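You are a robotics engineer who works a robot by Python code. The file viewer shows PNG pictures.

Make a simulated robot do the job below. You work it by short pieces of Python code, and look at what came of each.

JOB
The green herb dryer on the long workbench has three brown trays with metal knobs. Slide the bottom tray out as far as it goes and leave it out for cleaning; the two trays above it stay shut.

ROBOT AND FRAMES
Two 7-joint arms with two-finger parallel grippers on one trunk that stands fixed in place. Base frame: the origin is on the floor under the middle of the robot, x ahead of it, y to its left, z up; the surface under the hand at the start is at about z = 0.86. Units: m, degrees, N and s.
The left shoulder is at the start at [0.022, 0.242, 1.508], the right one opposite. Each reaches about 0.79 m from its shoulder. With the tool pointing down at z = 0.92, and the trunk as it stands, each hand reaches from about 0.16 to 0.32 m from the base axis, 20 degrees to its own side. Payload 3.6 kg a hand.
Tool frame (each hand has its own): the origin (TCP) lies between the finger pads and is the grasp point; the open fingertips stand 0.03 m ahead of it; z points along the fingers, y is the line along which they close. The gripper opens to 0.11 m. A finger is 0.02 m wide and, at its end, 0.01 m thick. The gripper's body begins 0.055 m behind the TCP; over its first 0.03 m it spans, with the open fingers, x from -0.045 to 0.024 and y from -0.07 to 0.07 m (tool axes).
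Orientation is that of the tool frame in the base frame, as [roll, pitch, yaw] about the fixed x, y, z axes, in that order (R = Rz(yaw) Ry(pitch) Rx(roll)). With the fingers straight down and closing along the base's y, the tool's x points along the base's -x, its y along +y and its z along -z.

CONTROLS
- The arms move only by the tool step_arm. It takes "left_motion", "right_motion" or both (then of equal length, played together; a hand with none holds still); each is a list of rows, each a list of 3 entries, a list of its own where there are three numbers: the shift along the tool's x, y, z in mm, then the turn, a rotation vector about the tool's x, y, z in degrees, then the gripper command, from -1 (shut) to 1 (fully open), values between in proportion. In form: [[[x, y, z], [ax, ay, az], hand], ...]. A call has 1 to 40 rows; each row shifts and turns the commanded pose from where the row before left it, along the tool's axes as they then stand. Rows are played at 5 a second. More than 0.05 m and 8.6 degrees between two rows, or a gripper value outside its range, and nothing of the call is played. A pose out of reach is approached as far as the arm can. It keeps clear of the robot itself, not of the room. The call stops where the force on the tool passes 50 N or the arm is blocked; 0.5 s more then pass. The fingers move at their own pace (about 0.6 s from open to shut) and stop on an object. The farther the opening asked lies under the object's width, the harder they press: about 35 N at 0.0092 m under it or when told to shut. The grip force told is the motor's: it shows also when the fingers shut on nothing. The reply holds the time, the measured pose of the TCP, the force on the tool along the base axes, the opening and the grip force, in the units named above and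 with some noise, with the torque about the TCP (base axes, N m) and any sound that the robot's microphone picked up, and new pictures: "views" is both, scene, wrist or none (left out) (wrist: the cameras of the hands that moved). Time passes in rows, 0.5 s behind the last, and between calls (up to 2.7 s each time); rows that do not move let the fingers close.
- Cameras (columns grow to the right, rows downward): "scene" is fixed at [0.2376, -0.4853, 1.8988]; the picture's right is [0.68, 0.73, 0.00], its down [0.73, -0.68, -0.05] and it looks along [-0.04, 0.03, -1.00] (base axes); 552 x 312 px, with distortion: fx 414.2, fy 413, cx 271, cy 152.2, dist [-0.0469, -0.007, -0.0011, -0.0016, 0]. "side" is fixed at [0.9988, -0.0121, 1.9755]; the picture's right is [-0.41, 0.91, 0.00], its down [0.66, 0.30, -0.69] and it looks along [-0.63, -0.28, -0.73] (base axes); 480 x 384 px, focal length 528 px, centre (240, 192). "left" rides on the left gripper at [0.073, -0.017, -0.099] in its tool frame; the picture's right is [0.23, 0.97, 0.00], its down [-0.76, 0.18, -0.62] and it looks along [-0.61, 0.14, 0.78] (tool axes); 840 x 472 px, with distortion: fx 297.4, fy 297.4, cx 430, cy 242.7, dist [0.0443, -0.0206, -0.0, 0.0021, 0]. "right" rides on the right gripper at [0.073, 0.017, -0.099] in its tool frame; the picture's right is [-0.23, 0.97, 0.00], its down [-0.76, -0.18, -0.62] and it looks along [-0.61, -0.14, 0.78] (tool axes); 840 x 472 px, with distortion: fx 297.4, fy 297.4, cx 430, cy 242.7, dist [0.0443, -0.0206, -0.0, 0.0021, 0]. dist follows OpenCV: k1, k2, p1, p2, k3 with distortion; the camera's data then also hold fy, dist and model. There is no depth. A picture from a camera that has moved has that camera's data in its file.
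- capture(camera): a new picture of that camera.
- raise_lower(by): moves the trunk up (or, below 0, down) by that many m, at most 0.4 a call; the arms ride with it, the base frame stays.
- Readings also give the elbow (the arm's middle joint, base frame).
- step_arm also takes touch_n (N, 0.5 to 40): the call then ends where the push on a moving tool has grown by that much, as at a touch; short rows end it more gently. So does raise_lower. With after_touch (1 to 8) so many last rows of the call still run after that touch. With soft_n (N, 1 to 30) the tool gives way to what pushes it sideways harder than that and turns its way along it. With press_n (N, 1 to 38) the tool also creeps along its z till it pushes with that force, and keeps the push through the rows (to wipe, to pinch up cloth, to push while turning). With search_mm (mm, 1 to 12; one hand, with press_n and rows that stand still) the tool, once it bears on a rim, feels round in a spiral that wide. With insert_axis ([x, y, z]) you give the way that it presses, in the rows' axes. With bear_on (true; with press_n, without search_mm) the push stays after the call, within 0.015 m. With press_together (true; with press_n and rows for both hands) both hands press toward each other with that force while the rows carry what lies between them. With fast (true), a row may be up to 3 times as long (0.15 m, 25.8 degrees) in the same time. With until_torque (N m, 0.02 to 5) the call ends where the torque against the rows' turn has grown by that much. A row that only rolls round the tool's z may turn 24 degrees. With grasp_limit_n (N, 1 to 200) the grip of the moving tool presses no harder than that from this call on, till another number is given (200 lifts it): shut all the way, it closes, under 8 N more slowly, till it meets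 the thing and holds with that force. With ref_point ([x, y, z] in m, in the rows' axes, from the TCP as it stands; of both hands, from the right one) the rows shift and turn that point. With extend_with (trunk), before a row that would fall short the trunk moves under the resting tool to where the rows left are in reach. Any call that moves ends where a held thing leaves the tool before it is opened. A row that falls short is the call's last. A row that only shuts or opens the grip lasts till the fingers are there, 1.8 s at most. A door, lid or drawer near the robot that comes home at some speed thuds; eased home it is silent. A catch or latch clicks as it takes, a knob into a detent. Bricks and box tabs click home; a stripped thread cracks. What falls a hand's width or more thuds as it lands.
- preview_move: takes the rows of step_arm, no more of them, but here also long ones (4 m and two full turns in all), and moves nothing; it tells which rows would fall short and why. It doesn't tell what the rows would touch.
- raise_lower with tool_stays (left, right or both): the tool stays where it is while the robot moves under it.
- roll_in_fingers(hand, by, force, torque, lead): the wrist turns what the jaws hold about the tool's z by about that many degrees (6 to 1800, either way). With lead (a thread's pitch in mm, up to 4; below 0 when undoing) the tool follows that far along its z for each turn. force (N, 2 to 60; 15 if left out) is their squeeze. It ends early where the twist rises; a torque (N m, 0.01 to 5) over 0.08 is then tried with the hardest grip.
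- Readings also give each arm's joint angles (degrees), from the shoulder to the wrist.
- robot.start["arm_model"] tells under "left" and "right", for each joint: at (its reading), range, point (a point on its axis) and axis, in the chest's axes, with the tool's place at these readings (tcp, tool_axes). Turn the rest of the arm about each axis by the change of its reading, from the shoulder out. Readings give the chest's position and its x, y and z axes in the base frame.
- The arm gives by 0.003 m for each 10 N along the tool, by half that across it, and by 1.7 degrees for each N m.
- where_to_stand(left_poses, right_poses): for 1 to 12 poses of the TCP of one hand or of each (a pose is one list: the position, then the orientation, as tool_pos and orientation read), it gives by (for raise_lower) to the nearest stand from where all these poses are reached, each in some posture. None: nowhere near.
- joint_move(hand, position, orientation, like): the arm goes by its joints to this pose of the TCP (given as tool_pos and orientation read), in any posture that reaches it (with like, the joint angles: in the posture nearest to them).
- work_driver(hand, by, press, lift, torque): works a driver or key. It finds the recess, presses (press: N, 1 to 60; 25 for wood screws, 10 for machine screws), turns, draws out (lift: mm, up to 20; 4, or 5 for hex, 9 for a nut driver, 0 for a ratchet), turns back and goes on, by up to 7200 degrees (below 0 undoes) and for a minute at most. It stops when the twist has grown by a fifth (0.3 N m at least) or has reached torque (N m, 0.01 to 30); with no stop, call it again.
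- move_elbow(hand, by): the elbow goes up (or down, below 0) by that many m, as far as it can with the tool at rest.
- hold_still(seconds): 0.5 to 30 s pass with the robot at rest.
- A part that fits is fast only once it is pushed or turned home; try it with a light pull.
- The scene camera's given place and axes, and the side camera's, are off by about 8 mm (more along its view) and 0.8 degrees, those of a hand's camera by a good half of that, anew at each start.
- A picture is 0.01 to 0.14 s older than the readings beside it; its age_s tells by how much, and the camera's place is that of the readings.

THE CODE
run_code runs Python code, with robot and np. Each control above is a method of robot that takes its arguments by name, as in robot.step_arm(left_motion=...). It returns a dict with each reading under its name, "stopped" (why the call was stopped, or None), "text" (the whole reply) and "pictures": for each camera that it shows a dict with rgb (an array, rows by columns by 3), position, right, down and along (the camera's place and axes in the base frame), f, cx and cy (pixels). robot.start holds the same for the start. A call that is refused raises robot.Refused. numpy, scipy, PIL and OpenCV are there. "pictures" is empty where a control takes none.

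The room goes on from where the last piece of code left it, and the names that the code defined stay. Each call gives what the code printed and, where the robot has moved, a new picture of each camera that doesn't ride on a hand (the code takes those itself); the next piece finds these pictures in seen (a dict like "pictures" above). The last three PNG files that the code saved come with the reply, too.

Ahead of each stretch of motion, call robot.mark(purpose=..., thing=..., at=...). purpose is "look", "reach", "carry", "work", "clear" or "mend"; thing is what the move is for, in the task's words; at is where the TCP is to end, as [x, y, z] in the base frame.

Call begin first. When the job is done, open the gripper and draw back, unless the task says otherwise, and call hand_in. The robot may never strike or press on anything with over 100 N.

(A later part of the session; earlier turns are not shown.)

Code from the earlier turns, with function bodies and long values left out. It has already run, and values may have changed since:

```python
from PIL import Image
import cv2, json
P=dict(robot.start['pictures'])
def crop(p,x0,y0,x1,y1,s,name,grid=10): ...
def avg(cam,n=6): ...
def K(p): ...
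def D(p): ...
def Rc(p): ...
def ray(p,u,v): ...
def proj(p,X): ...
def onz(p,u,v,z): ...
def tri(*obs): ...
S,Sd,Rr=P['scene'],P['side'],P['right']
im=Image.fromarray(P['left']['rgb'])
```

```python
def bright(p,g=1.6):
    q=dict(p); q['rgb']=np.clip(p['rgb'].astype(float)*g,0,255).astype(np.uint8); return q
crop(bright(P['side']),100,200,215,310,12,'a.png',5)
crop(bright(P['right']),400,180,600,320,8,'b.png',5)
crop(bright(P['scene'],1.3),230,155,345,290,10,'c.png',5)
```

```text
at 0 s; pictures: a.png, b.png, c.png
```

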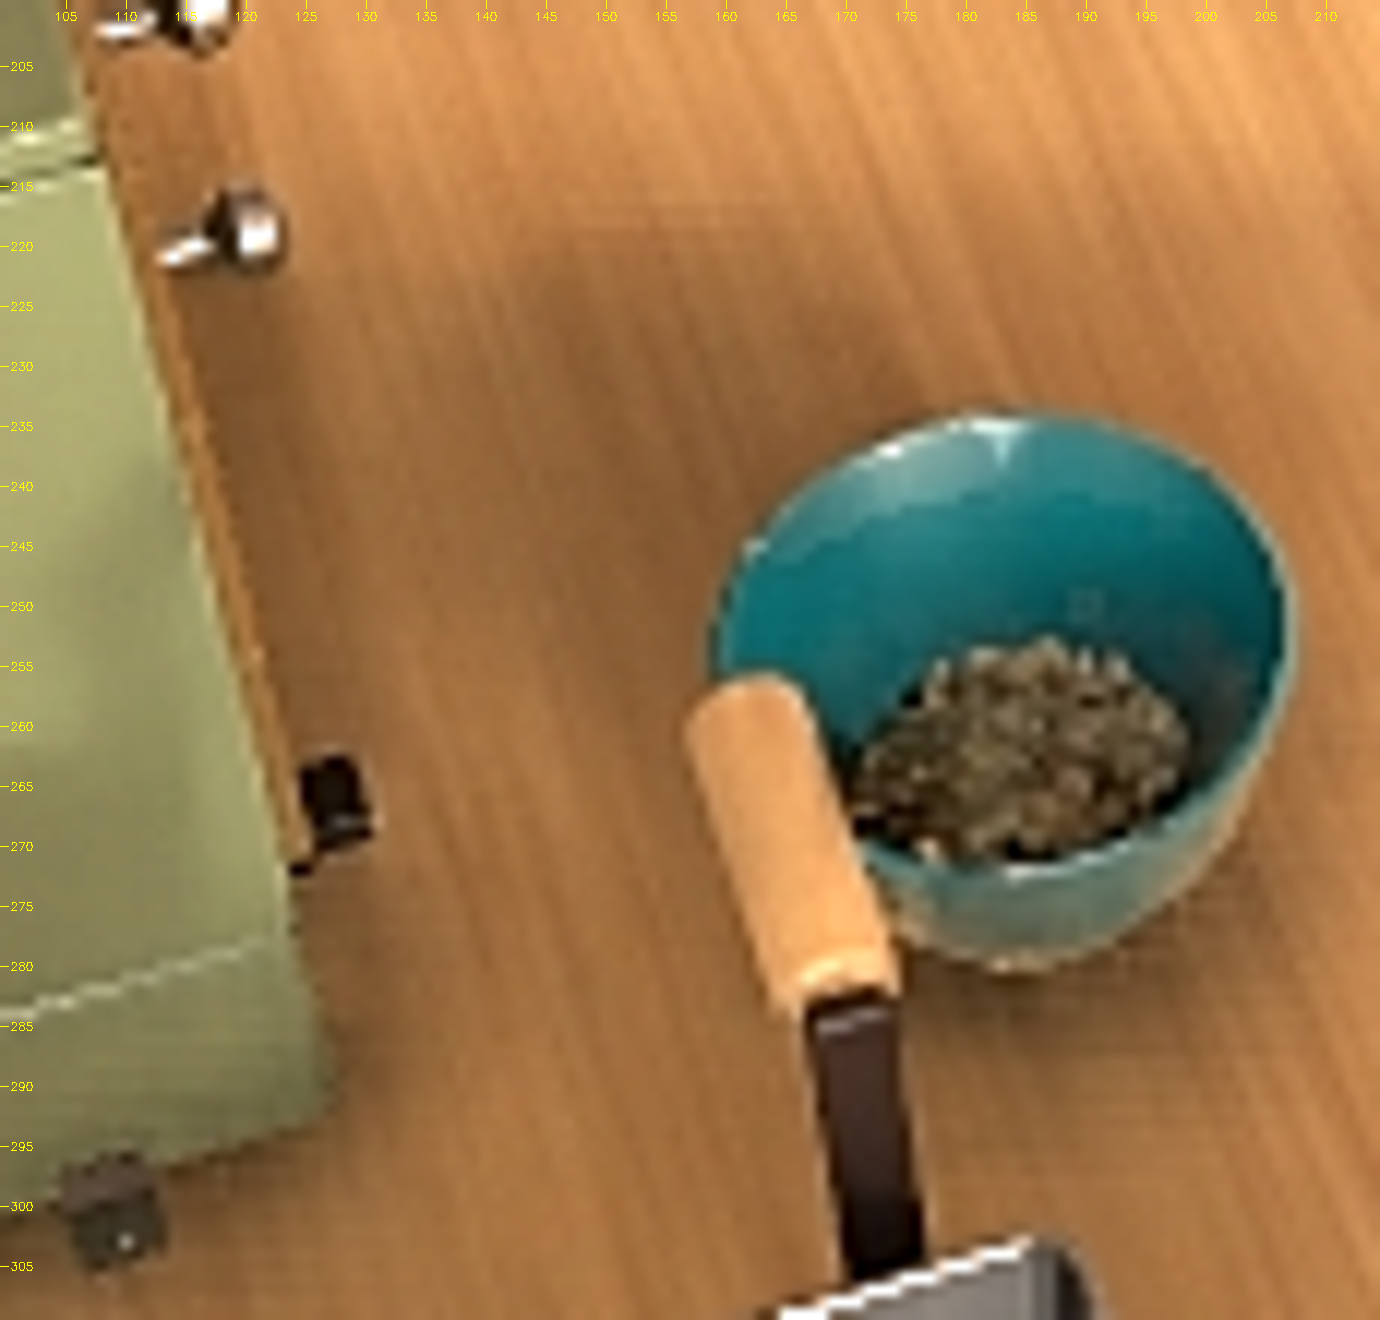

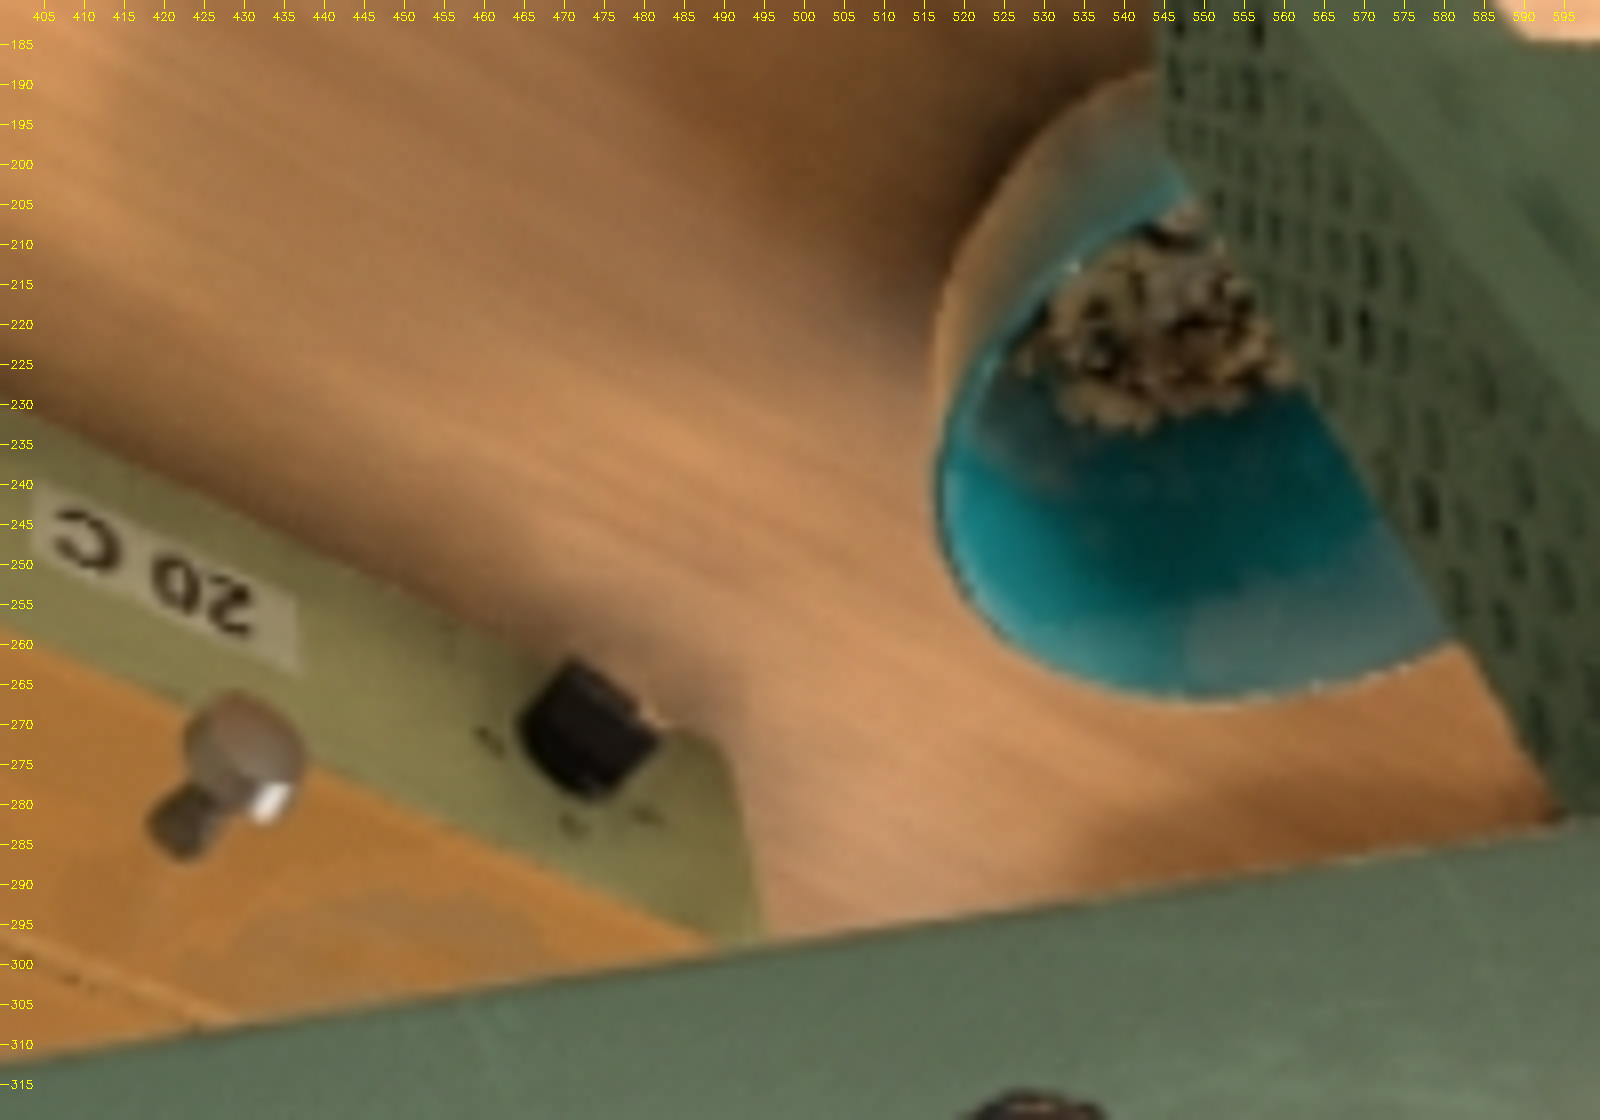

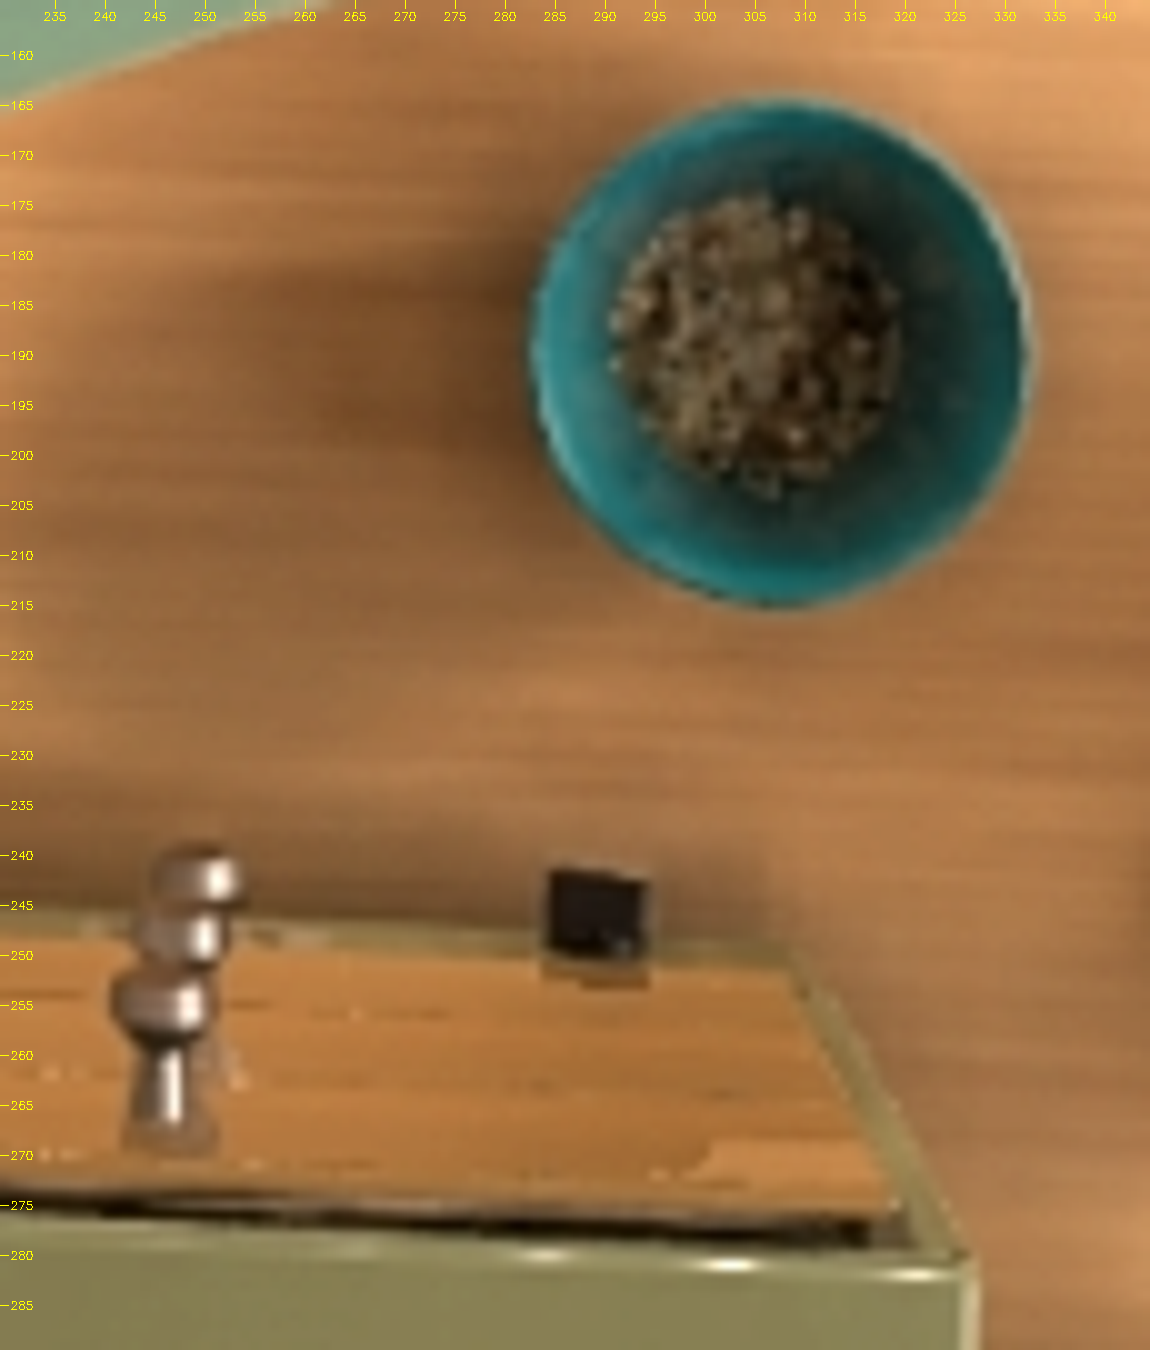

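```python
from scipy.optimize import least_squares
from scipy.spatial.transform import Rotation as Rot
def corr(p,c):
    q=dict(p); Rm=Rc(p)  # corrections in camera axes
    q['position']=p['position']+Rm.T@c[:3]
    R2=Rot.from_rotvec(c[3:]).as_matrix()@Rm
    q['right'],q['down'],q['along']=R2; return q
def px(x0,y0,s,pts): return [((X/s-0.5+x0),(Y/s-0.5+y0)) for X,Y in pts]
rim={'side':px(100,200,12,[(706,650),(745,545),(830,468),(930,424),(1030,410),(1130,428),(1230,485),(1285,560),(1299,620),(1280,720),(1200,812),(1120,856),(1020,880),(920,874)]),
     'scene':px(230,155,10,[(529,350),(600,172),(780,94),(960,168),(1036,350),(962,532),(782,610),(602,535)]),
     'right':px(400,180,8,[(934,490),(955,585),(1020,660),(1110,696),(1210,706),(1320,692),(1420,662),(950,400),(1000,325),(1070,258),(1150,202)])}
names=['kx','ky','kz','yaw','pit','s','w','zb','zt','W','sb','ZT','z0','bx','by','bz','br','dx','dy','dz','cx','cy','byaw','r1x','r1y','r1z','r2x','r2y']
g0=dict(kx=.328,ky=-.632,kz=.962,yaw=np.radians(45),pit=.07,s=.026,w=.137,zb=.927,zt=1.135,W=.15,sb=.032,ZT=1.165,z0=.86,bx=.332,by=-.455,bz=.925,br=.06,dx=.407,dy=-.577,dz=.89,cx=-.014,cy=-.556,byaw=np.radians(45),r1x=.47,r1y=-.33,r1z=.87,r2x=.62,r2y=-.18)
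cams=['scene','side','right','left']
extra=[]
def model(x):
    g=dict(zip(names,x[24:])); C={c:corr(P[c],x[6*i:6*i+6]) for i,c in enumerate(cams)}
    a=np.array([np.cos(g['yaw']),np.sin(g['yaw']),0]); n=np.array([-a[1],a[0],0]); k=np.array([g['kx'],g['ky'],0])
    F=lambda al,out,z:k+a*al+n*out+np.array([0,0,z])
    return g,C,F
def res(x):
    g,C,F=model(x); r=[]
    for i,c in enumerate(cams):
        f=1 if i<2 else .55
        r+=list(x[6*i:6*i+3]/(f*np.array([.006,.006,.01])))+list(x[6*i+3:6*i+6]/(f*np.radians(.6)))
    def pt(c,X,u,v,s=.6): r.extend((proj(C[c],np.array(X,float))[0]-[u,v])/s)
    def ln(c,A,B,pts,s=.6):
        for u,v in pts:
            o,d=ray(C[c],u,v); N=np.cross(A-o,B-o); N/=np.linalg.norm(N); r.append(N@d*C[c]['f']/s)
    def circ(c,pts,s=.5):
        t=np.linspace(0,2*np.pi,361); Q=proj(C[c],np.c_[g['bx']+g['br']*np.cos(t),g['by']+g['br']*np.sin(t),g['bz']+0*t])
        for u,v in pts:
            i=np.argmin(np.linalg.norm(Q[:-1]-[u,v],axis=1)); T=Q[i+1]-Q[i]; T/=np.linalg.norm(T); e=np.array([u,v])-Q[i]; r.append((T[0]*e[1]-T[1]*e[0])/s)
    pt('side',[.1337,-.6394,1.1141],147.8,127,1);pt('side',[.1337,-.5194,1.1141],190,140,1)
    pt('side',[.3479,-.0871,1.1127],330.7,264,1);pt('side',[.3479,.0329,1.1127],390.7,285,1)
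    pt('scene',[.3479,-.0871,1.1127],455,77,1)
    kb=F(0,0,g['kz']);km=F(0,0,g['kz']+g['pit']);kt=F(0,0,g['kz']+2*g['pit'])
    pt('scene',kb,249.1,242.4);pt('side',kb,120.2,218.7);pt('right',kb,430.1,274.2)
    pt('scene',km,247.5,248.2);pt('side',km,116,200);pt('scene',kt,245.6,255);pt('side',kt,111.2,179.6)
    d=[g['dx'],g['dy'],g['dz']];pt('scene',d,289.2,246);pt('side',d,127.3,266.4);pt('right',d,473,270.7,1)
    pt('scene',F(-g['W'],-g['sb'],g['ZT']),159,274,1);pt('side',F(-g['W'],-g['sb'],g['ZT']),82.5,122.5,1)
    pt('scene',F(g['W'],-g['sb'],g['ZT']),327.3,281,1);pt('side',F(g['W'],-g['sb'],g['ZT']),107,209.5,1)
    pt('scene',F(-g['W'],-g['sb'],g['z0']),192,243.5,1.5);pt('right',F(-g['W'],-g['sb'],g['z0']),333,198,2)
    pt('scene',F(g['W'],-g['sb'],g['z0']),308,248.7,1.5);pt('side',F(g['W'],-g['sb'],g['z0']),127.7,292.3,1.5);pt('right',F(g['W'],-g['sb'],g['z0']),490,272,2)
    pt('scene',F(-g['w'],-g['s'],g['zt']),169.5,269.3,1);pt('side',F(-g['w'],-g['s'],g['zt']),88.7,134.5,1)
    pt('right',F(-g['w'],-g['s'],g['zb']),332,228,3)
    pt('scene',F(g['w'],-g['s'],g['zb']),308,251.7,1);pt('side',F(g['w'],-g['s'],g['zb']),125.5,271,1)
    ln('right',F(-.1,-g['s'],g['zb']),F(.1,-g['s'],g['zb']),px(400,180,8,[(0,622),(180,702),(320,767),(710,942)])+px(300,150,5,[(170,395)]))
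    ln('scene',F(-.1,-g['s'],g['zb']),F(.1,-g['s'],g['zb']),[(195,246.7),(230,248.2),(270,249.9),(305,251.3)],.8)
    zs=g['kz']+g['pit']/2
    ln('right',F(-.1,-g['s'],zs),F(.1,-g['s'],zs),px(300,150,5,[(150,598),(400,700),(620,792)]),1.5)
    pt('right',F(0,-g['s'],g['kz']),422,282.7,1);pt('side',F(0,-g['s'],g['kz']),112.5,221,1)
    for c in rim: circ(c,rim[c])
    cc=np.array([g['cx'],g['cy'],g['z0']]); ba=np.array([np.cos(g['byaw']),np.sin(g['byaw']),0]); bn=np.array([ba[1],-ba[0],0])
    pt('scene',cc,184.3,114.5,1);pt('side',cc,210.3,172.5,1)
    ln('scene',cc,cc+ba,px(0,0,3,[(700,351),(1100,368),(1650,398)]),1);ln('side',cc,cc+ba,px(0,0,3,[(715,690),(860,985),(938,1150)]),1)
    ln('right',cc,cc+ba,px(0,0,2,[(1108,2),(1400,275),(1678,540)]),1.5);ln('left',cc,cc+ba,px(0,0,2,[(503,2),(833,422),(1033,688)]),2.5)
    ln('scene',cc,cc+bn,[(180,195),(176.5,250)],1);ln('side',cc,cc+bn,[(120,195.2),(173,181.5)],1);ln('right',cc,cc+bn,px(0,0,2,[(768,2),(600,415)]),1.5)
    r1=[g['r1x'],g['r1y'],g['r1z']];r2=[g['r2x'],g['r2y'],g['r1z']]
    pt('scene',r1,380.5,196.5,1);pt('left',r1,177.5,141,2);pt('scene',r2,465.5,200,1);pt('left',r2,310,254.5,2)
    r.append((g['z0']-.86)/.005)
    for e in extra: e(x,g,C,F,pt,ln,circ)
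    return np.array(r)
x0=np.r_[np.zeros(24),[g0[k] for k in names]]
def fit(x0):
    s=least_squares(res,x0,x_scale=.01,diff_step=None,loss='soft_l1')
    cov=np.linalg.inv(s.jac.T@s.jac); sd=np.sqrt(np.diag(cov))
    print('rms',np.sqrt(np.mean(s.fun**2)),'max',np.abs(s.fun).max())
    for i,k in enumerate(names): print(k,round(s.x[24+i],4),round(sd[24+i],4),end=' | ')
    v=np.zeros(len(x0)); v[24+names.index('zb')]=1; v[24+names.index('bz')]=-1
    print('\nclearance',v@s.x,np.sqrt(v@cov@v)); print(s.x[:24].reshape(4,6)); return s
sol=fit(x0)
g,C,F=model(sol.x); print(np.degrees(g['yaw']),np.degrees(g['byaw']))
a=F(1,0,0)-F(0,0,0); n=F(0,1,0)-F(0,0,0); b=np.array([g['bx'],g['by'],0])-F(0,0,0); print('bowl along/out',b@a,b@n)
```

```text
rms 0.4705788775838309 max 2.091349694696362
kx 0.3273 0.002 | ky -0.6225 0.0021 | kz 0.9682 0.0026 | yaw 0.7876 0.0053 | pit 0.07 0.0012 | s 0.0215 0.001 | w 0.1357 0.0016 | zb 0.9359 0.0029 | zt 1.1433 0.0044 | W 0.1476 0.0013 | sb 0.0281 0.0011 | ZT 1.171 0.0029 | z0 0.8615 0.0032 | bx 0.332 0.0017 | by -0.444 0.0016 | bz 0.9322 0.0024 | br 0.0598 0.0003 | dx 0.4052 0.0021 | dy -0.5672 0.0024 | dz 0.8964 0.0032 | cx -0.0126 0.003 | cy -0.5425 0.0024 | byaw 0.7847 0.0042 | r1x 0.474 0.0032 | r1y -0.3186 0.0028 | r1z 0.8731 0.0064 | r2x 0.6273 0.0041 | r2y -0.1653 0.0032 | 
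clearance 0.0037473673086935166 0.0017005648123811232
[[ 0.0024 -0.0009 -0.0049  0.0009 -0.0057  0.0084]
 [ 0.0029 -0.0029 -0.0007 -0.0024 -0.0112  0.0075]
 [ 0.0002 -0.0004 -0.0037  0.005  -0.0053 -0.0042]
 [-0.0009 -0.0007 -0.0012 -0.0009  0.0017 -0.0009]]
45.12555015980879 44.9599360788589
bowl along/out 0.12980588941071516 0.1225947105103198
at 0 s; pictures: none, as the robot has not moved
```

```python
def Rof(o): return Rot.from_euler('xyz',o,degrees=True).as_matrix()
Z=np.array([0,0,1.])
def Rgrasp(pd,n):
    p=np.radians(pd); z=-n*np.cos(p)-Z*np.sin(p); x=n*np.sin(p)-Z*np.cos(p); return np.c_[x,np.cross(z,x),z]
def rows_from(p0,R0_,poses):
    out=[];p,R=np.array(p0,float),R0_
    for q,Q,h in poses:
        out.append([(R.T@(q-p)*1000).round(3).tolist(),Rot.from_matrix(R.T@Q).as_rotvec(degrees=True).round(3).tolist(),float(h)]); p,R=q,Q
    return out
def interp(p0,R0_,h0,p1,R1,h1,N,ease=True):
    rv=Rot.from_matrix(R0_.T@R1).as_rotvec(); o=[]
    for i in range(1,N+1):
        t=i/N; s=(1-np.cos(np.pi*t))/2 if ease else t
        o.append((p0+(p1-p0)*s,R0_@Rot.from_rotvec(rv*s).as_matrix(),h0+(h1-h0)*s))
    return o
p0=np.array(robot.start['right_tool_pos']); Rs=Rof(robot.start['right_orientation'])
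knob=F(0,0,g['kz'])
for pd in (25,30):
    Rg=Rgrasp(pd,n); pg=knob-Rg[:,2]*0.016; pre=pg-Rg[:,2]*0.06
    print(pd,pg,pre,Rot.from_matrix(Rg).as_euler('xyz',degrees=True),np.degrees(Rot.from_matrix(Rs.T@Rg).magnitude()))
    poses=interp(p0,Rs,1,pre,Rg,-0.1,16)+interp(pre,Rg,-.1,pg,Rg,-.1,4)+interp(pg,Rg,-1,pg+n*.28,Rg,-1,14,False)
    print(robot.preview_move(right_motion=rows_from(p0,Rs,poses))['text'])
# own kinematics for a look at the posture
am=robot.start['arm_model']['right']; ch=np.array(robot.start['chest position']); cA=np.array(robot.start['chest axes']).T
def fk(q):
    T=np.eye(4); pts=[]
    for i in range(7):
        pt_=np.array(am['point'][i]); pts.append(ch+cA@(T[:3,:3]@pt_+T[:3,3]))
        Rm=Rot.from_rotvec(np.array(am['axis'][i])*np.radians(q[i]-am['at'][i])).as_matrix(); M=np.eye(4); M[:3,:3]=Rm; M[:3,3]=pt_-Rm@pt_; T=T@M
    return ch+cA@(T[:3,:3]@np.array(am['tcp'])+T[:3,3]), cA@T[:3,:3]@np.array(am['tool_axes']).T, pts
q=np.array(am['at'])
for i,(pp,RR,h) in enumerate(poses):
    q0=q.copy()
    q=least_squares(lambda q:np.r_[(fk(q)[0]-pp)*1000,Rot.from_matrix(fk(q)[1].T@RR).as_rotvec(degrees=True)*3,(q-q0)*.05],q0).x
    if i%3==0: print(i,q.round(0),fk(q)[2][3].round(3),fk(q)[2][5].round(3))
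```

```text
25 [ 0.317  -0.6122  0.9749] [ 0.2785 -0.5739  1.0003] [180.      65.     135.1256] 77.6413949490489
right hand would fall short: row 12, 13, 14, 15, 17, 18, 20, 28, 30, 32, 34 (row 12: joint 3, 5 at its end (1 is at the shoulder); short by 0.009 m and 3.0 degrees; another posture of the arm reaches the last pose; with extend_with the robot looks for a place from which the rows are in reach)
30 [ 0.3175 -0.6127  0.9762] [ 0.2807 -0.576   1.0062] [-180.       60.      135.1256] 73.72792159912024
right hand would fall short: row 13, 14, 15, 17, 18, 20, 26, 28, 30, 32, 34 (row 13: joint 3, 5 at its end (1 is at the shoulder); short by 0.013 m and 5.0 degrees; another posture of the arm reaches the last pose; with extend_with the robot looks for a place from which the rows are in reach)
0 [ 43.   7.  97. 109.  87. 132.  19.] [ 0.226 -0.309  1.279] [ 0.134 -0.579  1.333]
3 [ 41.   4.  99. 110. 102. 127.  30.] [ 0.221 -0.295  1.271] [ 0.129 -0.566  1.312]
6 [ 45.   0. 109. 109. 128. 108.  46.] [ 0.234 -0.27   1.279] [ 0.125 -0.537  1.261]
9 [ 50.  -2. 123. 102. 158.  86.  51.] [ 0.251 -0.257  1.294] [ 0.134 -0.5    1.19 ]
12 [ 51.  -1. 132.  91. 182.  74.  46.] [ 0.253 -0.258  1.296] [ 0.154 -0.471  1.126]
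15 [ 51.  -0. 136.  85. 191.  71.  42.] [ 0.25  -0.262  1.294] [ 0.164 -0.46   1.101]
18 [ 49.   7. 137.  69. 194.  61.  39.] [ 0.238 -0.3    1.289] [ 0.196 -0.491  1.076]
21 [ 48.   3. 137.  74. 195.  66.  38.] [ 0.236 -0.28   1.282] [ 0.173 -0.468  1.071]
24 [ 45.  -4. 138.  84. 197.  74.  38.] [ 0.228 -0.242  1.272] [ 0.13  -0.426  1.071]
27 [ 42. -10. 140.  91. 201.  81.  37.] [ 0.214 -0.207  1.263] [ 0.088 -0.384  1.071]
30 [ 39. -16. 143.  95. 205.  87.  35.] [ 0.195 -0.176  1.255] [ 0.045 -0.341  1.071]
33 [ 35. -21. 146.  97. 210.  92.  32.] [ 0.172 -0.147  1.25 ] [ 0.003 -0.299  1.071]
at 0 s; pictures: scene, side
```

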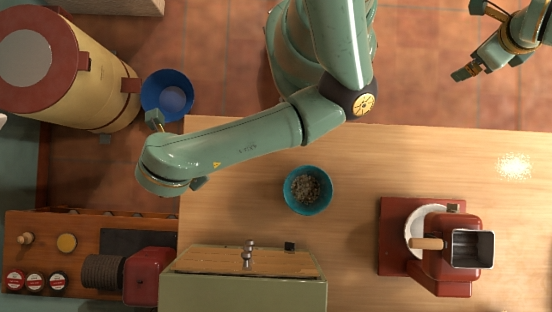

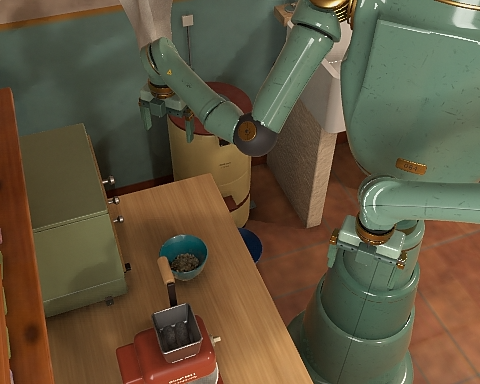

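```python
lo,hi=np.array(am['range']).T
def ik(pp,RR,q0,j3=None,dz=0,w=.01):
    def f(q):
        p_,R_,_=fk(q)
        return np.r_[(p_+[0,0,dz]-pp)*1000,Rot.from_matrix(R_.T@RR).as_rotvec(degrees=True)*3,(q-q0)*w,[] if j3 is None else [(q[2]-j3)]]
    s=least_squares(f,np.clip(q0,lo+1,hi-1),bounds=(lo,hi)); return s.x,np.linalg.norm(s.fun[:6])
for pd in (15,30):
  Rg=Rgrasp(pd,n); pg=knob-Rg[:,2]*0.016
  for d in (0,.06,.2):
    q=np.array([45,5,110,80,150,60,40.])
    print('pitch',pd,'out',d)
    for j3 in (110,90,70,50,30,10,-10,-30):
        q,e=ik(pg+n*d,Rg,q,j3); print('  ',q.round(0),round(e,1),'elbow',fk(q)[2][3].round(3))
```

```text
pitch 15 out 0
   [ 52.  19. 147.  67. 164.  82.  30.] 68.0 elbow [ 0.233 -0.361  1.309]
   [ 52.  19. 147.  67. 164.  82.  30.] 68.0 elbow [ 0.233 -0.361  1.309]
   [ 52.  19. 147.  67. 164.  82.  30.] 68.0 elbow [ 0.233 -0.361  1.309]
   [ 52.  19. 147.  67. 164.  82.  30.] 68.0 elbow [ 0.233 -0.361  1.309]
   [ 51.  15. 138.  70. 164.  79.  42.] 81.2 elbow [ 0.237 -0.345  1.304]
   [  8.  -2.  59.  65. 164.   3. 172.] 55.2 elbow [ 0.08  -0.254  1.2  ]
   [  7.  -2.  56.  67. 164.   6. 172.] 57.7 elbow [ 0.072 -0.257  1.199]
   [  5.  -1.  54.  68. 164.   9. 172.] 60.6 elbow [ 0.065 -0.26   1.198]
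pitch 15 out 0.06
   [ 49.  14. 147.  78. 164.  96.  25.] 68.8 elbow [ 0.232 -0.334  1.295]
   [ 49.  14. 147.  78. 164.  96.  25.] 68.8 elbow [ 0.232 -0.334  1.295]
   [ 49.  14. 147.  78. 164.  96.  25.] 68.8 elbow [ 0.232 -0.334  1.295]
   [ 49.  14. 147.  78. 164.  96.  25.] 68.8 elbow [ 0.232 -0.334  1.295]
   [ 49.  14. 147.  78. 164.  96.  25.] 68.8 elbow [ 0.232 -0.334  1.295]
   [ 49.  11. 139.  80. 164.  93.  35.] 81.6 elbow [ 0.234 -0.319  1.29 ]
   [ -1. -10.  55.  79. 164.   8. 172.] 61.1 elbow [ 0.031 -0.213  1.196]
   [ -3.  -9.  53.  80. 164.  11. 172.] 63.6 elbow [ 0.024 -0.217  1.196]
pitch 15 out 0.2
   [ 38.   2. 147.  91. 164. 124.  15.] 80.9 elbow [ 0.194 -0.268  1.247]
   [ 38.   2. 147.  91. 164. 124.  15.] 80.9 elbow [ 0.194 -0.268  1.247]
   [ 38.   2. 147.  91. 164. 124.  15.] 80.9 elbow [ 0.194 -0.268  1.247]
   [ 38.   2. 147.  91. 164. 124.  15.] 80.9 elbow [ 0.194 -0.268  1.247]
   [ 38.   2. 147.  91. 164. 124.  15.] 80.9 elbow [ 0.194 -0.268  1.247]
   [ 38.   2. 147.  91. 164. 124.  15.] 80.9 elbow [ 0.194 -0.268  1.247]
   [ 38.   2. 147.  91. 164. 124.  15.] 80.9 elbow [ 0.194 -0.268  1.247]
   [ 38.   2. 147.  91. 164. 124.  15.] 80.9 elbow [ 0.194 -0.268  1.247]
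pitch 30 out 0
   [ 56.  18. 146.  70. 164.  68.  39.] 37.5 elbow [ 0.251 -0.355  1.326]
   [ 11.  -2.  62.  65. 164.  12. 172.] 34.3 elbow [ 0.093 -0.257  1.203]
   [  9.  -1.  59.  67. 164.  15. 172.] 32.6 elbow [ 0.084 -0.26   1.201]
   [  7.  -0.  56.  69. 164.  18. 172.] 32.4 elbow [ 0.077 -0.264  1.2  ]
   [  6.   0.  54.  70. 164.  21. 172.] 33.5 elbow [ 0.07  -0.268  1.199]
   [  4.   1.  52.  71. 164.  24. 172.] 35.7 elbow [ 0.063 -0.272  1.199]
   [  3.   2.  50.  72. 164.  26. 172.] 38.6 elbow [ 0.057 -0.277  1.199]
   [  2.   3.  48.  73. 164.  28. 172.] 42.0 elbow [ 0.051 -0.282  1.199]
pitch 30 out 0.06
   [ 56.  13. 147.  82. 164.  81.  34.] 38.9 elbow [ 0.255 -0.328  1.317]
   [ 54.  10. 141.  83. 164.  79.  42.] 46.0 elbow [ 0.254 -0.313  1.309]
   [  1. -10.  57.  80. 164.  18. 172.] 35.2 elbow [ 0.044 -0.214  1.197]
   [ -0.  -9.  55.  81. 164.  21. 172.] 34.9 elbow [ 0.035 -0.219  1.196]
   [ -2.  -8.  53.  82. 164.  23. 172.] 35.8 elbow [ 0.027 -0.224  1.195]
   [ -3.  -6.  51.  83. 164.  26. 172.] 37.6 elbow [ 0.02  -0.229  1.195]
   [ -5.  -5.  49.  84. 164.  28. 172.] 40.1 elbow [ 0.014 -0.235  1.195]
   [ -6.  -4.  47.  85. 164.  30. 172.] 43.1 elbow [ 0.008 -0.24   1.195]
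pitch 30 out 0.2
   [ 46.   0. 147.  99. 164. 107.  29.] 54.1 elbow [ 0.229 -0.258  1.273]
   [ 46.   0. 147.  99. 164. 107.  29.] 54.1 elbow [ 0.229 -0.258  1.273]
   [ 46.   0. 147.  99. 164. 107.  29.] 54.1 elbow [ 0.229 -0.258  1.273]
   [ 45.  -2. 143. 100. 164. 105.  34.] 59.8 elbow [ 0.226 -0.249  1.27 ]
   [-19. -23.  48. 101. 164.  23. 172.] 47.0 elbow [-0.058 -0.14   1.223]
   [-20. -23.  47. 101. 164.  23. 172.] 47.6 elbow [-0.062 -0.14   1.224]
   [-21. -23.  45. 102. 164.  24. 172.] 48.8 elbow [-0.068 -0.142  1.225]
   [-23. -21.  44. 103. 164.  26. 172.] 51.1 elbow [-0.075 -0.147  1.226]
at 0 s; pictures: none, as the robot has not moved
```

```python
rng=np.random.default_rng(0)
def Rg2(pd,roll,n=n,yaw=0): return Rot.from_rotvec(Z*np.radians(yaw)).as_matrix()@Rgrasp(pd,n)@Rot.from_rotvec([0,0,np.radians(roll)]).as_matrix()
def ikfree(pp,RR,q0,j3,dz=0):
    def f(q):
        p_,R_,_=fk(q); return np.r_[(p_+[0,0,dz]-pp)*1000,Rot.from_matrix(R_.T@RR).as_rotvec(degrees=True)*3,q[2]-j3]
    s=least_squares(f,q0,max_nfev=60); return (s.x+180)%360-180,np.linalg.norm(s.fun)
for pd in (10,30):
  for d in (0,.2):
    Rg=Rg2(pd,0); pg=knob-Rg[:,2]*0.016+n*d
    print('pitch',pd,'out',d)
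    for j3 in (120,90,60,30,0,-30):
        seen_=[]
        for t in range(6):
            q,e=ikfree(pg,Rg,np.array([15,10,j3,80,rng.uniform(-170,170),rng.choice([-40,40]),rng.uniform(-170,170)]),j3)
            if e<.5 and q[3]>0 and not any(np.abs(q-s_).max()<2 for s_ in seen_):
                seen_.append(q); print('  ',q.round(0),'elbow',fk(q)[2][3].round(3))
```

```text
pitch 10 out 0
   [  29.    7.  120.   43.   94.  -61. -128.] elbow [ 0.157 -0.303  1.232]
   [  29.    7.  120.   43. -119.   61.   19.] elbow [ 0.158 -0.303  1.232]
   [ 18.   4.  90.  43. -84.  47.  22.] elbow [ 0.117 -0.291  1.213]
   [  18.    4.   90.   43.  121.  -47. -133.] elbow [ 0.117 -0.291  1.213]
   [   7.    7.   60.   43.  159.  -36. -150.] elbow [ 0.072 -0.303  1.205]
   [  7.   7.  60.  43. -39.  35.  12.] elbow [ 0.072 -0.303  1.205]
   [ -1.  15.  30.  43.  14.  35. -13.] elbow [ 0.039 -0.336  1.21 ]
   [  -1.   15.   30.   43. -148.  -35. -175.] elbow [ 0.039 -0.336  1.21 ]
   [ -5.  26.   0.  43.  55.  45. -31.] elbow [ 0.028 -0.378  1.226]
   [  -4.   26.    0.   43. -101.  -45.  172.] elbow [ 0.028 -0.378  1.226]
   [ -1.  36. -30.  43. -68. -58. 174.] elbow [ 0.04  -0.414  1.246]
   [ -1.  36. -30.  43.  81.  58. -38.] elbow [ 0.04  -0.414  1.246]
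pitch 10 out 0.2
   [  20.  -20.  120.   74. -113.   78.   26.] elbow [ 0.109 -0.157  1.219]
   [  20.  -20.  120.   74.  111.  -78. -110.] elbow [ 0.109 -0.157  1.219]
   [   3.  -25.   90.   74.  129.  -57. -121.] elbow [ 0.034 -0.138  1.213]
   [  3. -25.  90.  74. -82.  57.  29.] elbow [ 0.034 -0.138  1.213]
   [-15. -20.  60.  74. -42.  41.  16.] elbow [-0.042 -0.157  1.213]
   [ -15.  -20.   60.   74.  159.  -41. -143.] elbow [-0.041 -0.157  1.213]
   [-28.  -7.  30.  74.  14.  39. -20.] elbow [-0.105 -0.218  1.223]
   [ -28.   -7.   30.   74. -146.  -39. -179.] elbow [-0.105 -0.218  1.223]
   [-34.  13.   0.  74. -94. -60. 164.] elbow [-0.124 -0.314  1.24 ]
   [-34.  13.   0.  74.  54.  60. -48.] elbow [-0.124 -0.314  1.24 ]
   [-28.  32. -30.  74. -57. -85. 170.] elbow [-0.086 -0.396  1.257]
   [-28.  32. -30.  74.  73.  86. -59.] elbow [-0.086 -0.396  1.257]
pitch 30 out 0
   [ 40.   2. 120.  66.  52. -51. -99.] elbow [ 0.209 -0.276  1.258]
   [  40.    2.  120.   66. -155.   51.   54.] elbow [ 0.209 -0.276  1.259]
   [ 23.  -3.  90.  66.  58. -35. -80.] elbow [ 0.141 -0.255  1.218]
   [  23.   -3.   90.   66. -140.   35.   82.] elbow [ 0.141 -0.255  1.218]
   [   5.    2.   60.   66. -139.   18.  120.] elbow [ 0.064 -0.276  1.199]
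   [  5.   2.  60.  66.  51. -18. -51.] elbow [ 0.064 -0.276  1.199]
   [  -8.   15.   30.   66.  150.   12. -133.] elbow [ 0.003 -0.338  1.21 ]
   [ -8.  15.  30.  66. -24. -12.  53.] elbow [ 0.003 -0.338  1.21 ]
   [-14.  34.   0.  66. -43. -29. 113.] elbow [-0.012 -0.415  1.249]
   [-14.  34.   0.  66. 122.  29. -81.] elbow [-0.012 -0.415  1.249]
   [ -8.  49. -30.  66. -33. -44. 140.] elbow [ 0.015 -0.468  1.291]
   [-127.  165.  -30.   66. -174.   64.   27.] elbow [ 0.245 -0.338  1.309]
   [ -8.  49. -30.  66. 125.  44. -63.] elbow [ 0.015 -0.468  1.291]
   [-127.  165.  -30.   65.   40.  -64. -119.] elbow [ 0.245 -0.338  1.309]
pitch 30 out 0.2
   [ 26. -25. 120.  94.  77. -66. -90.] elbow [ 0.138 -0.133  1.238]
   [  26.  -25.  120.   94. -139.   66.   54.] elbow [ 0.138 -0.133  1.238]
   [   5.  -30.   90.   94. -123.   44.   74.] elbow [ 0.046 -0.11   1.225]
   [  5. -30.  90.  94.  80. -44. -84.] elbow [ 0.046 -0.11   1.225]
   [ -16.  -25.   60.   94. -111.   20.   94.] elbow [-0.047 -0.133  1.223]
   [-16. -25.  60.  94.  80. -20. -76.] elbow [-0.047 -0.133  1.223]
   [-34.  -8.  30.  94. 107.  10. -95.] elbow [-0.131 -0.214  1.236]
   [-34.  -8.  30.  94. -67. -10.  89.] elbow [-0.131 -0.213  1.236]
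   [-41.  21.   0.  94. 100.  45. -77.] elbow [-0.15  -0.352  1.271]
   [-41.  21.   0.  94. -56. -45. 127.] elbow [-0.15  -0.352  1.271]
   [-34.  45. -30.  94. -34. -74. 152.] elbow [-0.087 -0.451  1.302]
   [-34.  45. -30.  94. 104.  74. -69.] elbow [-0.087 -0.451  1.302]
at 0 s; pictures: none, as the robot has not moved
```

```python
gp=np.array([[sx*.01,sy*.065,.03] for sx in(-1,1) for sy in(-1,1)]+[[x_,sy*.07,z_] for x_ in(-.045,.024) for sy in(-1,1) for z_ in(-.055,-.1)]+[[.073+sx*.022,.017+sy*.022,-.105+sz*.022] for sx in(-1,1) for sy in(-1,1) for sz in(-1,1)])
k0=F(0,0,0)
def dry(X): X=np.atleast_2d(X)-k0; return np.c_[X@a,X@n,X[:,2]]
qs=np.array(am['at'])
for pd,back,j3 in ((25,.07,10),(25,.07,0),(25,.08,20)):
    Rg=Rg2(pd,0); pre=knob-Rg[:,2]*(0.016+back)
    q1,e=ikfree(pre,Rg,np.array([-14,34,j3,80,110,35,-80.]),j3); print(pd,back,q1.round(1),e,pre)
    for t in np.linspace(0,1,11):
        p_,R_,pts=fk(qs+(q1-qs)*t); G=dry(p_+gp@R_.T)
        print('  %.1f'%t,'tcp',dry(p_)[0].round(3),'min out %.3f min z %.3f max along %.3f'%(G[:,1].min(),G[:,2].min(),G[:,0].max()),'elbow',pts[3].round(2))
```

```text
25 0.07 [-26.9  24.4  10.   83.4 112.2  32.7 -84.3] 1.1222767844335356e-12 [ 0.2721 -0.5675  1.0045]
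  0.0 tcp [-0.106  0.167  1.144] min out 0.085 min z 1.114 max along -0.025 elbow [ 0.23 -0.31  1.28]
  0.1 tcp [-0.156  0.153  1.165] min out 0.067 min z 1.129 max along -0.062 elbow [ 0.2  -0.32  1.26]
  0.2 tcp [-0.192  0.129  1.193] min out 0.057 min z 1.160 max along -0.099 elbow [ 0.17 -0.33  1.25]
  0.3 tcp [-0.212  0.098  1.222] min out 0.028 min z 1.176 max along -0.088 elbow [ 0.14 -0.34  1.23]
  0.4 tcp [-0.212  0.061  1.244] min out 0.004 min z 1.184 max along -0.084 elbow [ 0.11 -0.34  1.22]
  0.5 tcp [-0.192  0.025  1.253] min out -0.029 min z 1.183 max along -0.055 elbow [ 0.08 -0.35  1.22]
  0.6 tcp [-0.157 -0.006  1.242] min out -0.039 min z 1.173 max along 0.001 elbow [ 0.05 -0.36  1.22]
  0.7 tcp [-0.112 -0.022  1.208] min out -0.072 min z 1.140 max along 0.049 elbow [ 0.01 -0.36  1.22]
  0.8 tcp [-0.065 -0.017  1.154] min out -0.072 min z 1.091 max along 0.076 elbow [-0.02 -0.37  1.22]
  0.9 tcp [-0.025  0.015  1.083] min out -0.033 min z 1.014 max along 0.073 elbow [-0.05 -0.37  1.23]
  1.0 tcp [0.    0.078 1.005] min out 0.047 min z 0.953 max along 0.070 elbow [-0.08 -0.38  1.24]
25 0.07 [-27.8  33.    0.   83.4 111.7  42.  -77.7] 2.6950605452995685e-13 [ 0.2721 -0.5675  1.0045]
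  0.0 tcp [-0.106  0.167  1.144] min out 0.085 min z 1.114 max along -0.025 elbow [ 0.23 -0.31  1.28]
  0.1 tcp [-0.158  0.147  1.172] min out 0.063 min z 1.135 max along -0.063 elbow [ 0.2  -0.32  1.26]
  0.2 tcp [-0.194  0.119  1.208] min out 0.049 min z 1.177 max along -0.101 elbow [ 0.17 -0.34  1.25]
  0.3 tcp [-0.21   0.084  1.243] min out 0.015 min z 1.200 max along -0.087 elbow [ 0.14 -0.35  1.24]
  0.4 tcp [-0.205  0.044  1.269] min out -0.014 min z 1.212 max along -0.077 elbow [ 0.11 -0.36  1.23]
  0.5 tcp [-0.179  0.006  1.279] min out -0.041 min z 1.212 max along -0.041 elbow [ 0.08 -0.37  1.23]
  0.6 tcp [-0.138 -0.024  1.267] min out -0.050 min z 1.198 max along 0.019 elbow [ 0.05 -0.38  1.23]
  0.7 tcp [-0.09  -0.038  1.229] min out -0.083 min z 1.158 max along 0.069 elbow [ 0.01 -0.39  1.23]
  0.8 tcp [-0.045 -0.029  1.167] min out -0.081 min z 1.104 max along 0.095 elbow [-0.02 -0.4   1.24]
  0.9 tcp [-0.012  0.009  1.089] min out -0.038 min z 1.019 max along 0.085 elbow [-0.05 -0.4   1.25]
  1.0 tcp [-0.     0.078  1.005] min out 0.047 min z 0.953 max along 0.070 elbow [-0.08 -0.41  1.26]
25 0.08 [-26.2  15.   20.   86.  116.5  23.9 -95.4] 8.067446965393046e-10 [ 0.2657 -0.5611  1.0087]
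  0.0 tcp [-0.106  0.167  1.144] min out 0.085 min z 1.114 max along -0.025 elbow [ 0.23 -0.31  1.28]
  0.1 tcp [-0.153  0.158  1.158] min out 0.072 min z 1.123 max along -0.061 elbow [ 0.2  -0.31  1.26]
  0.2 tcp [-0.189  0.14   1.179] min out 0.065 min z 1.143 max along -0.094 elbow [ 0.17 -0.32  1.24]
  0.3 tcp [-0.21   0.113  1.201] min out 0.043 min z 1.152 max along -0.086 elbow [ 0.14 -0.32  1.23]
  0.4 tcp [-0.214  0.08   1.218] min out 0.015 min z 1.155 max along -0.086 elbow [ 0.11 -0.32  1.22]
  0.5 tcp [-0.199  0.045  1.224] min out -0.013 min z 1.153 max along -0.062 elbow [ 0.08 -0.33  1.21]
  0.6 tcp [-0.169  0.016  1.213] min out -0.022 min z 1.143 max along -0.011 elbow [ 0.05 -0.33  1.21]
  0.7 tcp [-0.127  0.     1.184] min out -0.054 min z 1.118 max along 0.033 elbow [ 0.01 -0.33  1.21]
  0.8 tcp [-0.081  0.003  1.137] min out -0.055 min z 1.077 max along 0.061 elbow [-0.02 -0.33  1.21]
  0.9 tcp [-0.036  0.031  1.076] min out -0.019 min z 1.011 max along 0.062 elbow [-0.05 -0.33  1.22]
  1.0 tcp [0.    0.087 1.009] min out 0.056 min z 0.958 max along 0.070 elbow [-0.09 -0.33  1.23]
at 0 s; pictures: none, as the robot has not moved
```

```python
import time
def plan(pd,roll,yaw=0,back=.07,pull=.22,N=20):
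    Rg=Rg2(pd,roll,n,yaw); pg=knob-Rg[:,2]*0.016; pre=pg-Rg[:,2]*back
    return interp(p0,Rs,1,pre,Rg,-0.1,N,False)+interp(pre,Rg,-.1,pg,Rg,-.1,3,False)+interp(pg,Rg,-1,pg+n*pull,Rg,-1,11,False)
t0=time.time()
for pd,roll,yaw in [(20,180,0),(35,180,0),(45,180,0),(55,180,0),(30,0,20),(30,0,-20),(30,180,20),(30,180,-20),(40,180,20),(30,90,0),(30,-90,0),(10,0,0),(10,180,0)]:
    print(pd,roll,yaw,robot.preview_move(right_motion=rows_from(p0,Rs,plan(pd,roll,yaw)))['text'][:260],round(time.time()-t0))
```

```text
20 180 0 every row is in reach 0
35 180 0 right hand would fall short: row 15, 16, 17, 18, 19, 20 (row 15: the arm would meet the robot's body; short by 0.007 m and 5.0 degrees; another posture of the arm reaches the last pose; with extend_with the robot looks for a place from which the rows are in re 1
45 180 0 every row is in reach 1
55 180 0 right hand would fall short: row 34 (row 34: joint 3, 5 at its end (1 is at the shoulder); short by 0.021 m and 1.0 degrees; another posture of the arm reaches the last pose; with extend_with the robot looks for a place from which the rows are in reach) 2
30 0 20 right hand would fall short: row 28, 31, 33 (row 28: joint 3, 5 at its end (1 is at the shoulder); short by 0.02 m and 1.0 degrees; another posture of the arm reaches the last pose; with extend_with the robot looks for a place from which the rows are in reach) 2
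30 0 -20 right hand would fall short: row 15, 16, 17, 18, 19, 20, 22 (row 15: joint 3, 5 at its end (1 is at the shoulder); short by 0.012 m and 5.0 degrees; another posture of the arm reaches the last pose; with extend_with the robot looks for a place from which the r 3
30 180 20 right hand would fall short: row 28, 31, 33 (row 28: joint 3, 5 at its end (1 is at the shoulder); short by 0.02 m and 1.0 degrees; another posture of the arm reaches the last pose; with extend_with the robot looks for a place from which the rows are in reach) 3
30 180 -20 right hand would fall short: row 16, 17, 18, 19, 20 (row 16: the arm would meet the robot's body; short by 0.01 m and 6.0 degrees; another posture of the arm reaches the last pose; with extend_with the robot looks for a place from which the rows are in reach) 3
40 180 20 every row is in reach 4
30 90 0 right hand would fall short: row 19, 20, 21, 22, 23, 29, 31, 33 (row 19: joint 3, 5 at its end (1 is at the shoulder); short by 0.01 m and 6.0 degrees; another posture of the arm reaches the last pose; with extend_with the robot looks for a place from which th 4
30 -90 0 right hand would fall short: row 16, 17, 18, 19, 20, 22, 25, 29, 31, 33 (row 16: joint 3, 5 at its end (1 is at the shoulder); short by 0.009 m and 3.0 degrees; another posture of the arm reaches the last pose; with extend_with the robot looks for a place from 5
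10 0 0 right hand would fall short: row 15, 16, 17, 18, 19, 20, 22, 23 (row 15: joint 3, 5 at its end (1 is at the shoulder); short by 0.009 m and 4.0 degrees; another posture of the arm reaches the last pose; with extend_with the robot looks for a place from which t 5
10 180 0 every row is in reach 5
at 0 s; pictures: scene, side
```

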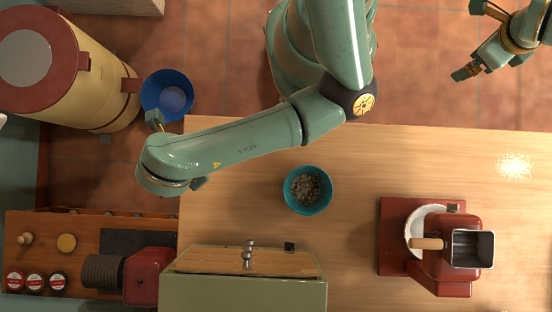

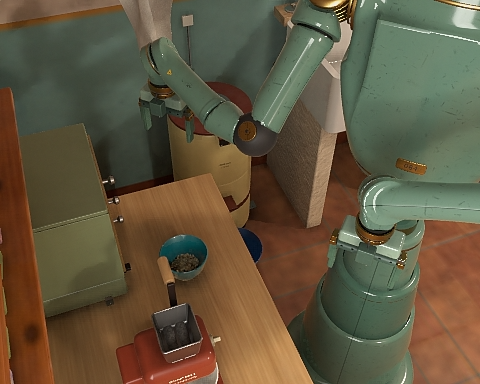

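```python
def sim(poses,q,every=1):
    for i,(pp,RR,h) in enumerate(poses):
        q0=q.copy()
        s=least_squares(lambda q:np.r_[(fk(q)[0]-pp)*1000,Rot.from_matrix(fk(q)[1].T@RR).as_rotvec(degrees=True)*3,(q-q0)*.05],np.clip(q0,lo+.1,hi-.1),bounds=(lo,hi)); q=s.x
        G=dry(pp+gp@RR.T)
        if i%every==0: print(i,q.round(0),'e%.1f'%np.linalg.norm(s.fun[:6]),fk(q)[2][3].round(2),'tcp',dry(pp)[0].round(3),'min out %.3f min z %.3f max al %.3f'%(G[:,1].min(),G[:,2].min(),G[:,0].max()))
for pd in (15,20,25):
    Rg=Rg2(pd,180); pg=knob-Rg[:,2]*0.016; pre=pg-Rg[:,2]*.06
    poses=interp(p0,Rs,1,pre,Rg,-0.1,28)+interp(pre,Rg,-.1,pg,Rg,-.1,3,False)+interp(pg,Rg,-1,pg+n*.3,Rg,-1,9,False)
    rows=rows_from(p0,Rs,poses); print(pd,max(np.linalg.norm(r_[1]) for r_ in rows),robot.preview_move(right_motion=rows)['text'])
    if pd==20: sim(poses,qs,2)
```

```text
15 8.101860897349448 every row is in reach
20 8.035993093575927 right hand would fall short: row 39, 40 (row 39: the arm would meet the robot's body; short by 0.03 m and 0.0 degrees; another posture of the arm reaches the last pose; with extend_with the robot looks for a place from which the rows are in reach)
0 [ 43.   7.  96. 109.  87. 132.  18.] e0.0 [ 0.23 -0.31  1.28] tcp [-0.106  0.167  1.144] min out 0.086 min z 1.113 max al -0.024
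2 [ 41.   5.  95. 110.  90. 130.  20.] e0.0 [ 0.22 -0.3   1.27] tcp [-0.103  0.165  1.14 ] min out 0.084 min z 1.107 max al -0.019
4 [ 38.   2.  92. 111.  97. 124.  22.] e0.0 [ 0.21 -0.28  1.26] tcp [-0.098  0.16   1.133] min out 0.080 min z 1.096 max al -0.010
6 [ 34.  -3.  89. 112. 105. 115.  25.] e0.0 [ 0.2  -0.26  1.25] tcp [-0.091  0.154  1.122] min out 0.077 min z 1.080 max al -0.001
8 [ 30.  -8.  85. 113. 115. 103.  28.] e0.0 [ 0.18 -0.23  1.24] tcp [-0.081  0.145  1.109] min out 0.076 min z 1.061 max al 0.007
10 [ 25. -13.  81. 112. 124.  88.  29.] e0.0 [ 0.15 -0.2   1.23] tcp [-0.071  0.135  1.094] min out 0.064 min z 1.041 max al 0.010
12 [ 18. -17.  77. 110. 134.  71.  29.] e0.0 [ 0.12 -0.18  1.22] tcp [-0.059  0.125  1.078] min out 0.053 min z 1.023 max al 0.036
14 [ 12. -18.  71. 106. 143.  55.  28.] e0.0 [ 0.09 -0.17  1.21] tcp [-0.047  0.114  1.061] min out 0.043 min z 1.008 max al 0.061
16 [  4. -18.  65. 101. 151.  39.  27.] e0.0 [ 0.06 -0.17  1.2 ] tcp [-0.036  0.104  1.044] min out 0.038 min z 0.996 max al 0.077
18 [ -2. -14.  59.  95. 157.  26.  26.] e0.0 [ 0.02 -0.19  1.2 ] tcp [-0.025  0.094  1.029] min out 0.036 min z 0.988 max al 0.083
20 [ -7. -10.  52.  88. 160.  15.  26.] e0.0 [-0.   -0.21  1.2 ] tcp [-0.016  0.086  1.016] min out 0.036 min z 0.982 max al 0.082
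22 [-10.  -5.  48.  83. 162.   6.  26.] e0.0 [-0.01 -0.23  1.2 ] tcp [-0.008  0.079  1.006] min out 0.038 min z 0.978 max al 0.078
24 [-11.  -2.  45.  78. 163.  -0.  27.] e0.0 [-0.02 -0.25  1.2 ] tcp [-0.003  0.074  0.998] min out 0.039 min z 0.973 max al 0.073
26 [-12.  -1.  44.  76. 163.  -3.  27.] e0.0 [-0.02 -0.26  1.2 ] tcp [-0.     0.072  0.995] min out 0.040 min z 0.971 max al 0.070
28 [ -8.   2.  44.  70. 163.  -6.  27.] e0.0 [-0.   -0.27  1.2 ] tcp [-0.     0.053  0.987] min out 0.021 min z 0.964 max al 0.070
30 [ -1.   7.  46.  57. 163. -11.  27.] e0.0 [ 0.04 -0.3   1.2 ] tcp [-0.     0.015  0.974] min out -0.017 min z 0.950 max al 0.070
32 [-10.  -2.  46.  71. 163.  -9.  27.] e0.0 [-0.01 -0.25  1.2 ] tcp [0.    0.082 0.974] min out 0.050 min z 0.950 max al 0.070
34 [-18. -10.  46.  80. 164. -12.  27.] e0.0 [-0.05 -0.21  1.21] tcp [0.    0.148 0.974] min out 0.117 min z 0.950 max al 0.070
36 [-24. -18.  46.  85. 164. -18.  29.] e0.0 [-0.08 -0.17  1.22] tcp [-0.     0.215  0.974] min out 0.183 min z 0.950 max al 0.070
38 [-32. -23.  44.  88. 164. -25.  33.] e8.0 [-0.12 -0.14  1.25] tcp [-0.     0.282  0.974] min out 0.250 min z 0.950 max al 0.070
25 7.973381528561141 every row is in reach
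at 0 s; pictures: scene, side
```

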